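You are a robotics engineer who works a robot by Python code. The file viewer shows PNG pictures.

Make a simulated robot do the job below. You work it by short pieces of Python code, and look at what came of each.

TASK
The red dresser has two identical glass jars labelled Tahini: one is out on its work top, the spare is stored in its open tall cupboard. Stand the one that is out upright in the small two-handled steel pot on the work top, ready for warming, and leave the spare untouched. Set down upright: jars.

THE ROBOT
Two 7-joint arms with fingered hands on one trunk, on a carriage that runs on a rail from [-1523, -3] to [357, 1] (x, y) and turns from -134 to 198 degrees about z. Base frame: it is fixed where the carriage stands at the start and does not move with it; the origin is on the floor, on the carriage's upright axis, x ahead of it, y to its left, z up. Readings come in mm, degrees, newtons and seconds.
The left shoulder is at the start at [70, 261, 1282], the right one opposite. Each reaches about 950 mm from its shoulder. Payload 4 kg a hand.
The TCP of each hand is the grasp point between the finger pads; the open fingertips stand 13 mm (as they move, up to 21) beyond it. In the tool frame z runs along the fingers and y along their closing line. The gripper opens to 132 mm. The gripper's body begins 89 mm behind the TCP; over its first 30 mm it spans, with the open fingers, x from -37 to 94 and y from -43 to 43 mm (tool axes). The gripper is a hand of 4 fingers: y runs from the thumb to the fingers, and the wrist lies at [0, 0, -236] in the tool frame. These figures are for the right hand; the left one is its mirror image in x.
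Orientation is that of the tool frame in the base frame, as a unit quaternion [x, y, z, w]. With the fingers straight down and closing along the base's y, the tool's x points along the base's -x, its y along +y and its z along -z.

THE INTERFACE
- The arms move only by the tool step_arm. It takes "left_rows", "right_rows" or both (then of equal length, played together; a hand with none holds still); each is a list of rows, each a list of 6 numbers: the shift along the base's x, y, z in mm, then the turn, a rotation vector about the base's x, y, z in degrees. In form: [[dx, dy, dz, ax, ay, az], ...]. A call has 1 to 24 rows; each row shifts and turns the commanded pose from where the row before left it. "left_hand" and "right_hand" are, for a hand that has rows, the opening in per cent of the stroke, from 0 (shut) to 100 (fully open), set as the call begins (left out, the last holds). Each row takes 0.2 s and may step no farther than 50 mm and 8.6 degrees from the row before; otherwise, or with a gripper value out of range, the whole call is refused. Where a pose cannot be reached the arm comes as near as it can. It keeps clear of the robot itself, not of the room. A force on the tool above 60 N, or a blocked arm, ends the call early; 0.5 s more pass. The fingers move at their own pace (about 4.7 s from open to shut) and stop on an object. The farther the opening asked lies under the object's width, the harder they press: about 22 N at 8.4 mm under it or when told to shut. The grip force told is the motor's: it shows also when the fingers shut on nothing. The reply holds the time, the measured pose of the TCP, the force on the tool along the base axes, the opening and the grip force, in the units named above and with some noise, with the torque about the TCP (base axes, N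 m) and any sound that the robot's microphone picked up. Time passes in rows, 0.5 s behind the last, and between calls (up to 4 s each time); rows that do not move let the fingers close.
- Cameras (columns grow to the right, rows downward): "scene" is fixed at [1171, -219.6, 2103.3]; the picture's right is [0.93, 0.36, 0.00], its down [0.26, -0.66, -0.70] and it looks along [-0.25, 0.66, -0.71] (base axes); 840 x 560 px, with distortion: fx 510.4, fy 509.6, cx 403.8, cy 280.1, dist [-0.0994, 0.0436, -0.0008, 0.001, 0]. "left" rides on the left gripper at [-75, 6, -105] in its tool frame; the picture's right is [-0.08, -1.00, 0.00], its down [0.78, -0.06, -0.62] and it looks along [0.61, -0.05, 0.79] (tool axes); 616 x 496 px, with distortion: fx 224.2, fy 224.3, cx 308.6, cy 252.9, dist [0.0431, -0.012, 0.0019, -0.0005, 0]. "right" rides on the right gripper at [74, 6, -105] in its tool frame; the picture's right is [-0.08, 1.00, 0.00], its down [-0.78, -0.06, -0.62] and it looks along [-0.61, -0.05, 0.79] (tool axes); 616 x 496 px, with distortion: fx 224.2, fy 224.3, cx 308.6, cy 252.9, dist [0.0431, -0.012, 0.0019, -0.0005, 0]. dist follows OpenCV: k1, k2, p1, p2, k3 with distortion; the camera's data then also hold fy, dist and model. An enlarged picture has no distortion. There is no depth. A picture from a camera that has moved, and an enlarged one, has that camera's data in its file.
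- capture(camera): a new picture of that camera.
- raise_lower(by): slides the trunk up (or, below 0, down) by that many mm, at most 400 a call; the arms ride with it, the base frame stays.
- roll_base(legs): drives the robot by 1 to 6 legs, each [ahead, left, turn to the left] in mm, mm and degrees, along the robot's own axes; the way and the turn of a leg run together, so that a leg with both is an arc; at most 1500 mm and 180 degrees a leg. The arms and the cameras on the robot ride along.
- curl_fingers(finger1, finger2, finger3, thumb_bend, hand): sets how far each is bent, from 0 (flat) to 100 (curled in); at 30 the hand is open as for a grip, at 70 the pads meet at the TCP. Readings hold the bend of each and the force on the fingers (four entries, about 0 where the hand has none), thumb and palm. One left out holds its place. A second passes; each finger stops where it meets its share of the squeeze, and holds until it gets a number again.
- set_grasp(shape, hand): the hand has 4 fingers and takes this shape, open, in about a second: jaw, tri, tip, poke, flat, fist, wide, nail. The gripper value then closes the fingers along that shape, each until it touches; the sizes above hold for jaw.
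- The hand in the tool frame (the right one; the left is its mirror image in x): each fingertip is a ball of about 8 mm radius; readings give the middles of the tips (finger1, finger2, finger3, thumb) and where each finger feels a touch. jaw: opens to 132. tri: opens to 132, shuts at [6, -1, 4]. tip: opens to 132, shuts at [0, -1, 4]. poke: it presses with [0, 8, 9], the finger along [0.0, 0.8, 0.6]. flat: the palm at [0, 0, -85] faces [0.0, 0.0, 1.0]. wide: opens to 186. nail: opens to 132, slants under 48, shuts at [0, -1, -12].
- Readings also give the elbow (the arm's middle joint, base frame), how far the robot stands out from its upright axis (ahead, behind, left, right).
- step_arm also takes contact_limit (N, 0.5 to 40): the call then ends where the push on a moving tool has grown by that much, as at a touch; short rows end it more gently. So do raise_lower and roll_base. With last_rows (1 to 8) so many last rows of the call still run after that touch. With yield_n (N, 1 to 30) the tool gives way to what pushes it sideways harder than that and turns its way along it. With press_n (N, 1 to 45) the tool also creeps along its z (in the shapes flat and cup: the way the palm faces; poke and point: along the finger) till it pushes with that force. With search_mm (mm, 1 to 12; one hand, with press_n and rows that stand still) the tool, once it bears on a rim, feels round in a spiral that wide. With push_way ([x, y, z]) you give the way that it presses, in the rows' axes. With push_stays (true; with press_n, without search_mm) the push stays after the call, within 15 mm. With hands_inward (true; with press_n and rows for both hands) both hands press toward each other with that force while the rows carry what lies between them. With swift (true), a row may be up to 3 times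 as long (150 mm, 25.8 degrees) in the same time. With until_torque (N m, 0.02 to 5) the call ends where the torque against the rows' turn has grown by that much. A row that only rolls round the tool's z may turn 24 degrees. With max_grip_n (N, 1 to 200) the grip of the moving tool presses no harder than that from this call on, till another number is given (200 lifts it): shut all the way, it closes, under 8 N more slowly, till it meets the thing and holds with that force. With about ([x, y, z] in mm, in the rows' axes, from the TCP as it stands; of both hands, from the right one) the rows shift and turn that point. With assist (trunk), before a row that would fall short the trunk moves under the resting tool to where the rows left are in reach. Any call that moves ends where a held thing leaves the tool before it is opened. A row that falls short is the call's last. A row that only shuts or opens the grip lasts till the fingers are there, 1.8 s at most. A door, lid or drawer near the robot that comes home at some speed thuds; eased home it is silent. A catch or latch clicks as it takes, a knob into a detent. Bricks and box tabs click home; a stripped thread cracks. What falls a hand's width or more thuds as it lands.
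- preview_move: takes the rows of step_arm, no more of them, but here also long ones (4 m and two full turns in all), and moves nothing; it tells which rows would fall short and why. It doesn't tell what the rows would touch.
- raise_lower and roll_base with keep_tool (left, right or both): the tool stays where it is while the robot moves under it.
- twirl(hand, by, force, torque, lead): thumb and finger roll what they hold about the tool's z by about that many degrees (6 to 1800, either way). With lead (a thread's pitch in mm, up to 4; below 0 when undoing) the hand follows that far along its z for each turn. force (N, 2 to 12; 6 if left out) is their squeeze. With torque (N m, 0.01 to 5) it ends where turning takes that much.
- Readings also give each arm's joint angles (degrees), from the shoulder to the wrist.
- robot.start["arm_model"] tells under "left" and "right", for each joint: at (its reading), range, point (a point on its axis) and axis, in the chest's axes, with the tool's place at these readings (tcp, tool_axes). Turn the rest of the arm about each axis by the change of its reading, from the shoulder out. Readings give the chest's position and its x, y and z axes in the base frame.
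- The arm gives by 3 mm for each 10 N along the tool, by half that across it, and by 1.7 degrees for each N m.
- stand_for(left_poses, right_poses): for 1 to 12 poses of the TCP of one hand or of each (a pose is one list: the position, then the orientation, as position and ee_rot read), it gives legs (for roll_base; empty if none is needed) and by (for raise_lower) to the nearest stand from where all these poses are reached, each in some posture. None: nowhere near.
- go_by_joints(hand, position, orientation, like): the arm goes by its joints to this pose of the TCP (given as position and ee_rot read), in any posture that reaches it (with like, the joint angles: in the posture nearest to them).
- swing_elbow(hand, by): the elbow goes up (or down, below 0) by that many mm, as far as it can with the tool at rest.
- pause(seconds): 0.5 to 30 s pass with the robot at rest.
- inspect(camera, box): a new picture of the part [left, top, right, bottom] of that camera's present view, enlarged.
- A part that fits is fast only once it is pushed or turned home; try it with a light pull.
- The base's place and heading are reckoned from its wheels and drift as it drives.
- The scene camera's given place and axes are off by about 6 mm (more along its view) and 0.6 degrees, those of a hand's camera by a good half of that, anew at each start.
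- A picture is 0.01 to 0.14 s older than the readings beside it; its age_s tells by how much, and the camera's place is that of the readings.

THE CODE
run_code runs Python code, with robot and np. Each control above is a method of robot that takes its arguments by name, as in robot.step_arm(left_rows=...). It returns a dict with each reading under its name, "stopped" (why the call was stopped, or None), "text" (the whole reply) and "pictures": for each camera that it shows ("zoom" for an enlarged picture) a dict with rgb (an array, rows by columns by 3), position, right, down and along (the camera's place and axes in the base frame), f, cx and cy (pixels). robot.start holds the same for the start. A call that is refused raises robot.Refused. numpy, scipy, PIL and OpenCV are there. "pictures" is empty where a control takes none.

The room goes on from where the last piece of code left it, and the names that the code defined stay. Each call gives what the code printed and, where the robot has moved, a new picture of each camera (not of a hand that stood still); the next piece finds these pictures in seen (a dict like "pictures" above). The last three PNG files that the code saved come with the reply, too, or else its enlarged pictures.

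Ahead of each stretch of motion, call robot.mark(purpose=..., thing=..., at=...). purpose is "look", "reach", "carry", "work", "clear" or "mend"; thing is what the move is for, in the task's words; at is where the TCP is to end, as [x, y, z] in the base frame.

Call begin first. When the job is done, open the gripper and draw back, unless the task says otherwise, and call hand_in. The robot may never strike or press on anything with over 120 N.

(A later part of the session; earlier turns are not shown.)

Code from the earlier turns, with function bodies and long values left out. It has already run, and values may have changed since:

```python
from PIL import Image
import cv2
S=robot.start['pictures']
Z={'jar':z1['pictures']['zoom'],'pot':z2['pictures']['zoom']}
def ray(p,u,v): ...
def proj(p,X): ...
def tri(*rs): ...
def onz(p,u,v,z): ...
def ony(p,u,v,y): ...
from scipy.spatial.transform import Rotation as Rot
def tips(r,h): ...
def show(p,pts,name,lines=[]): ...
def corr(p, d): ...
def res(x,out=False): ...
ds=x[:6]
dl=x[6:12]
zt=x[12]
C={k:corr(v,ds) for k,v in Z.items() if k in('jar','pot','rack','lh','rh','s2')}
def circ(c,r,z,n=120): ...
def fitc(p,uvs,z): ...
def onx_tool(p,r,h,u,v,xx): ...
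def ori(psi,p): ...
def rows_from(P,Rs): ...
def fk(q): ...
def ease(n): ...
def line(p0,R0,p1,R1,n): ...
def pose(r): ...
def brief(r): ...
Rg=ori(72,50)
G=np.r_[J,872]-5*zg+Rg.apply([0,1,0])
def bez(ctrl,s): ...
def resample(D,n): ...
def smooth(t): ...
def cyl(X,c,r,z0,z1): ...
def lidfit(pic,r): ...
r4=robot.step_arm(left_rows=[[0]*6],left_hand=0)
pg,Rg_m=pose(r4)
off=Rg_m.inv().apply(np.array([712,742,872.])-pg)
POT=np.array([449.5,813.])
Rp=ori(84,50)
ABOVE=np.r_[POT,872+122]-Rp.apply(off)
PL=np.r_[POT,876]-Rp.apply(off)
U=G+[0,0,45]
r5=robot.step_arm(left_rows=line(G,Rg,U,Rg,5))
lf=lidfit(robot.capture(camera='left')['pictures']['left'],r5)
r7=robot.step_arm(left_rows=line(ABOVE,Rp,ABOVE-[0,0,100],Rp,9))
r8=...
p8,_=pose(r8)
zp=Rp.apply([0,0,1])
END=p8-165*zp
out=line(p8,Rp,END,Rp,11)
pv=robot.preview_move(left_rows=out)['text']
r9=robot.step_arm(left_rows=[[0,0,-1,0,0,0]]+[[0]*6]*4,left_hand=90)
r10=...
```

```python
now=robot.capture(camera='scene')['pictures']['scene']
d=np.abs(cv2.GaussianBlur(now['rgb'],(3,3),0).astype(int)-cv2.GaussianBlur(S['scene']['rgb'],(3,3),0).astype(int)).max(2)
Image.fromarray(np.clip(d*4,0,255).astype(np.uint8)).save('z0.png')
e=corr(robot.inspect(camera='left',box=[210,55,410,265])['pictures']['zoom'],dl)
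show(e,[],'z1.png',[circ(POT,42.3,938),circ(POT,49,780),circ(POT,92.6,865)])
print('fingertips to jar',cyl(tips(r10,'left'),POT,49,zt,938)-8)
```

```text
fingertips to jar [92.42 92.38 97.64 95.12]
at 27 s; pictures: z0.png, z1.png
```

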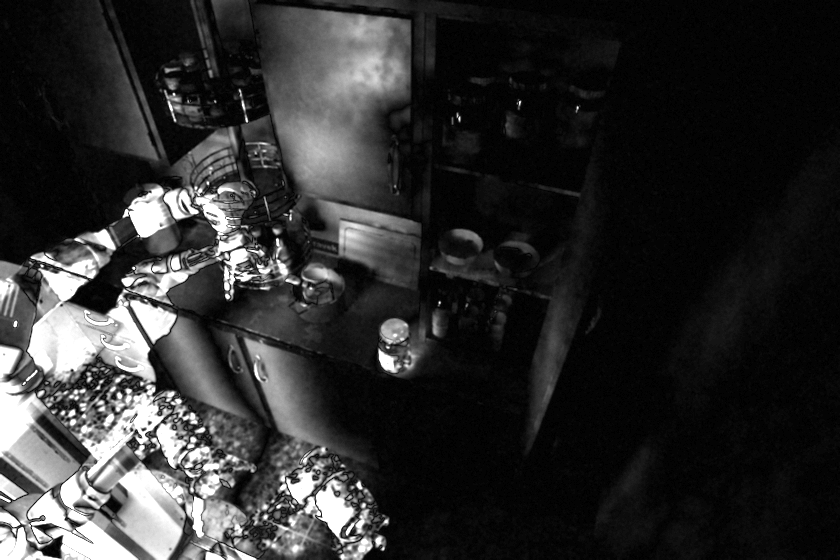

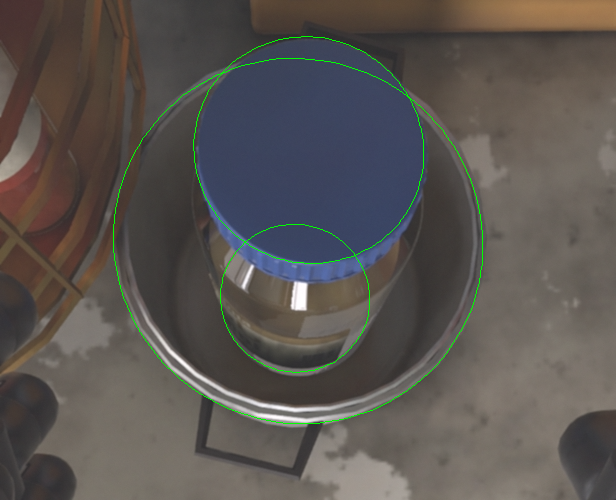

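Request:
hand_in()

```text
Handed in.
```

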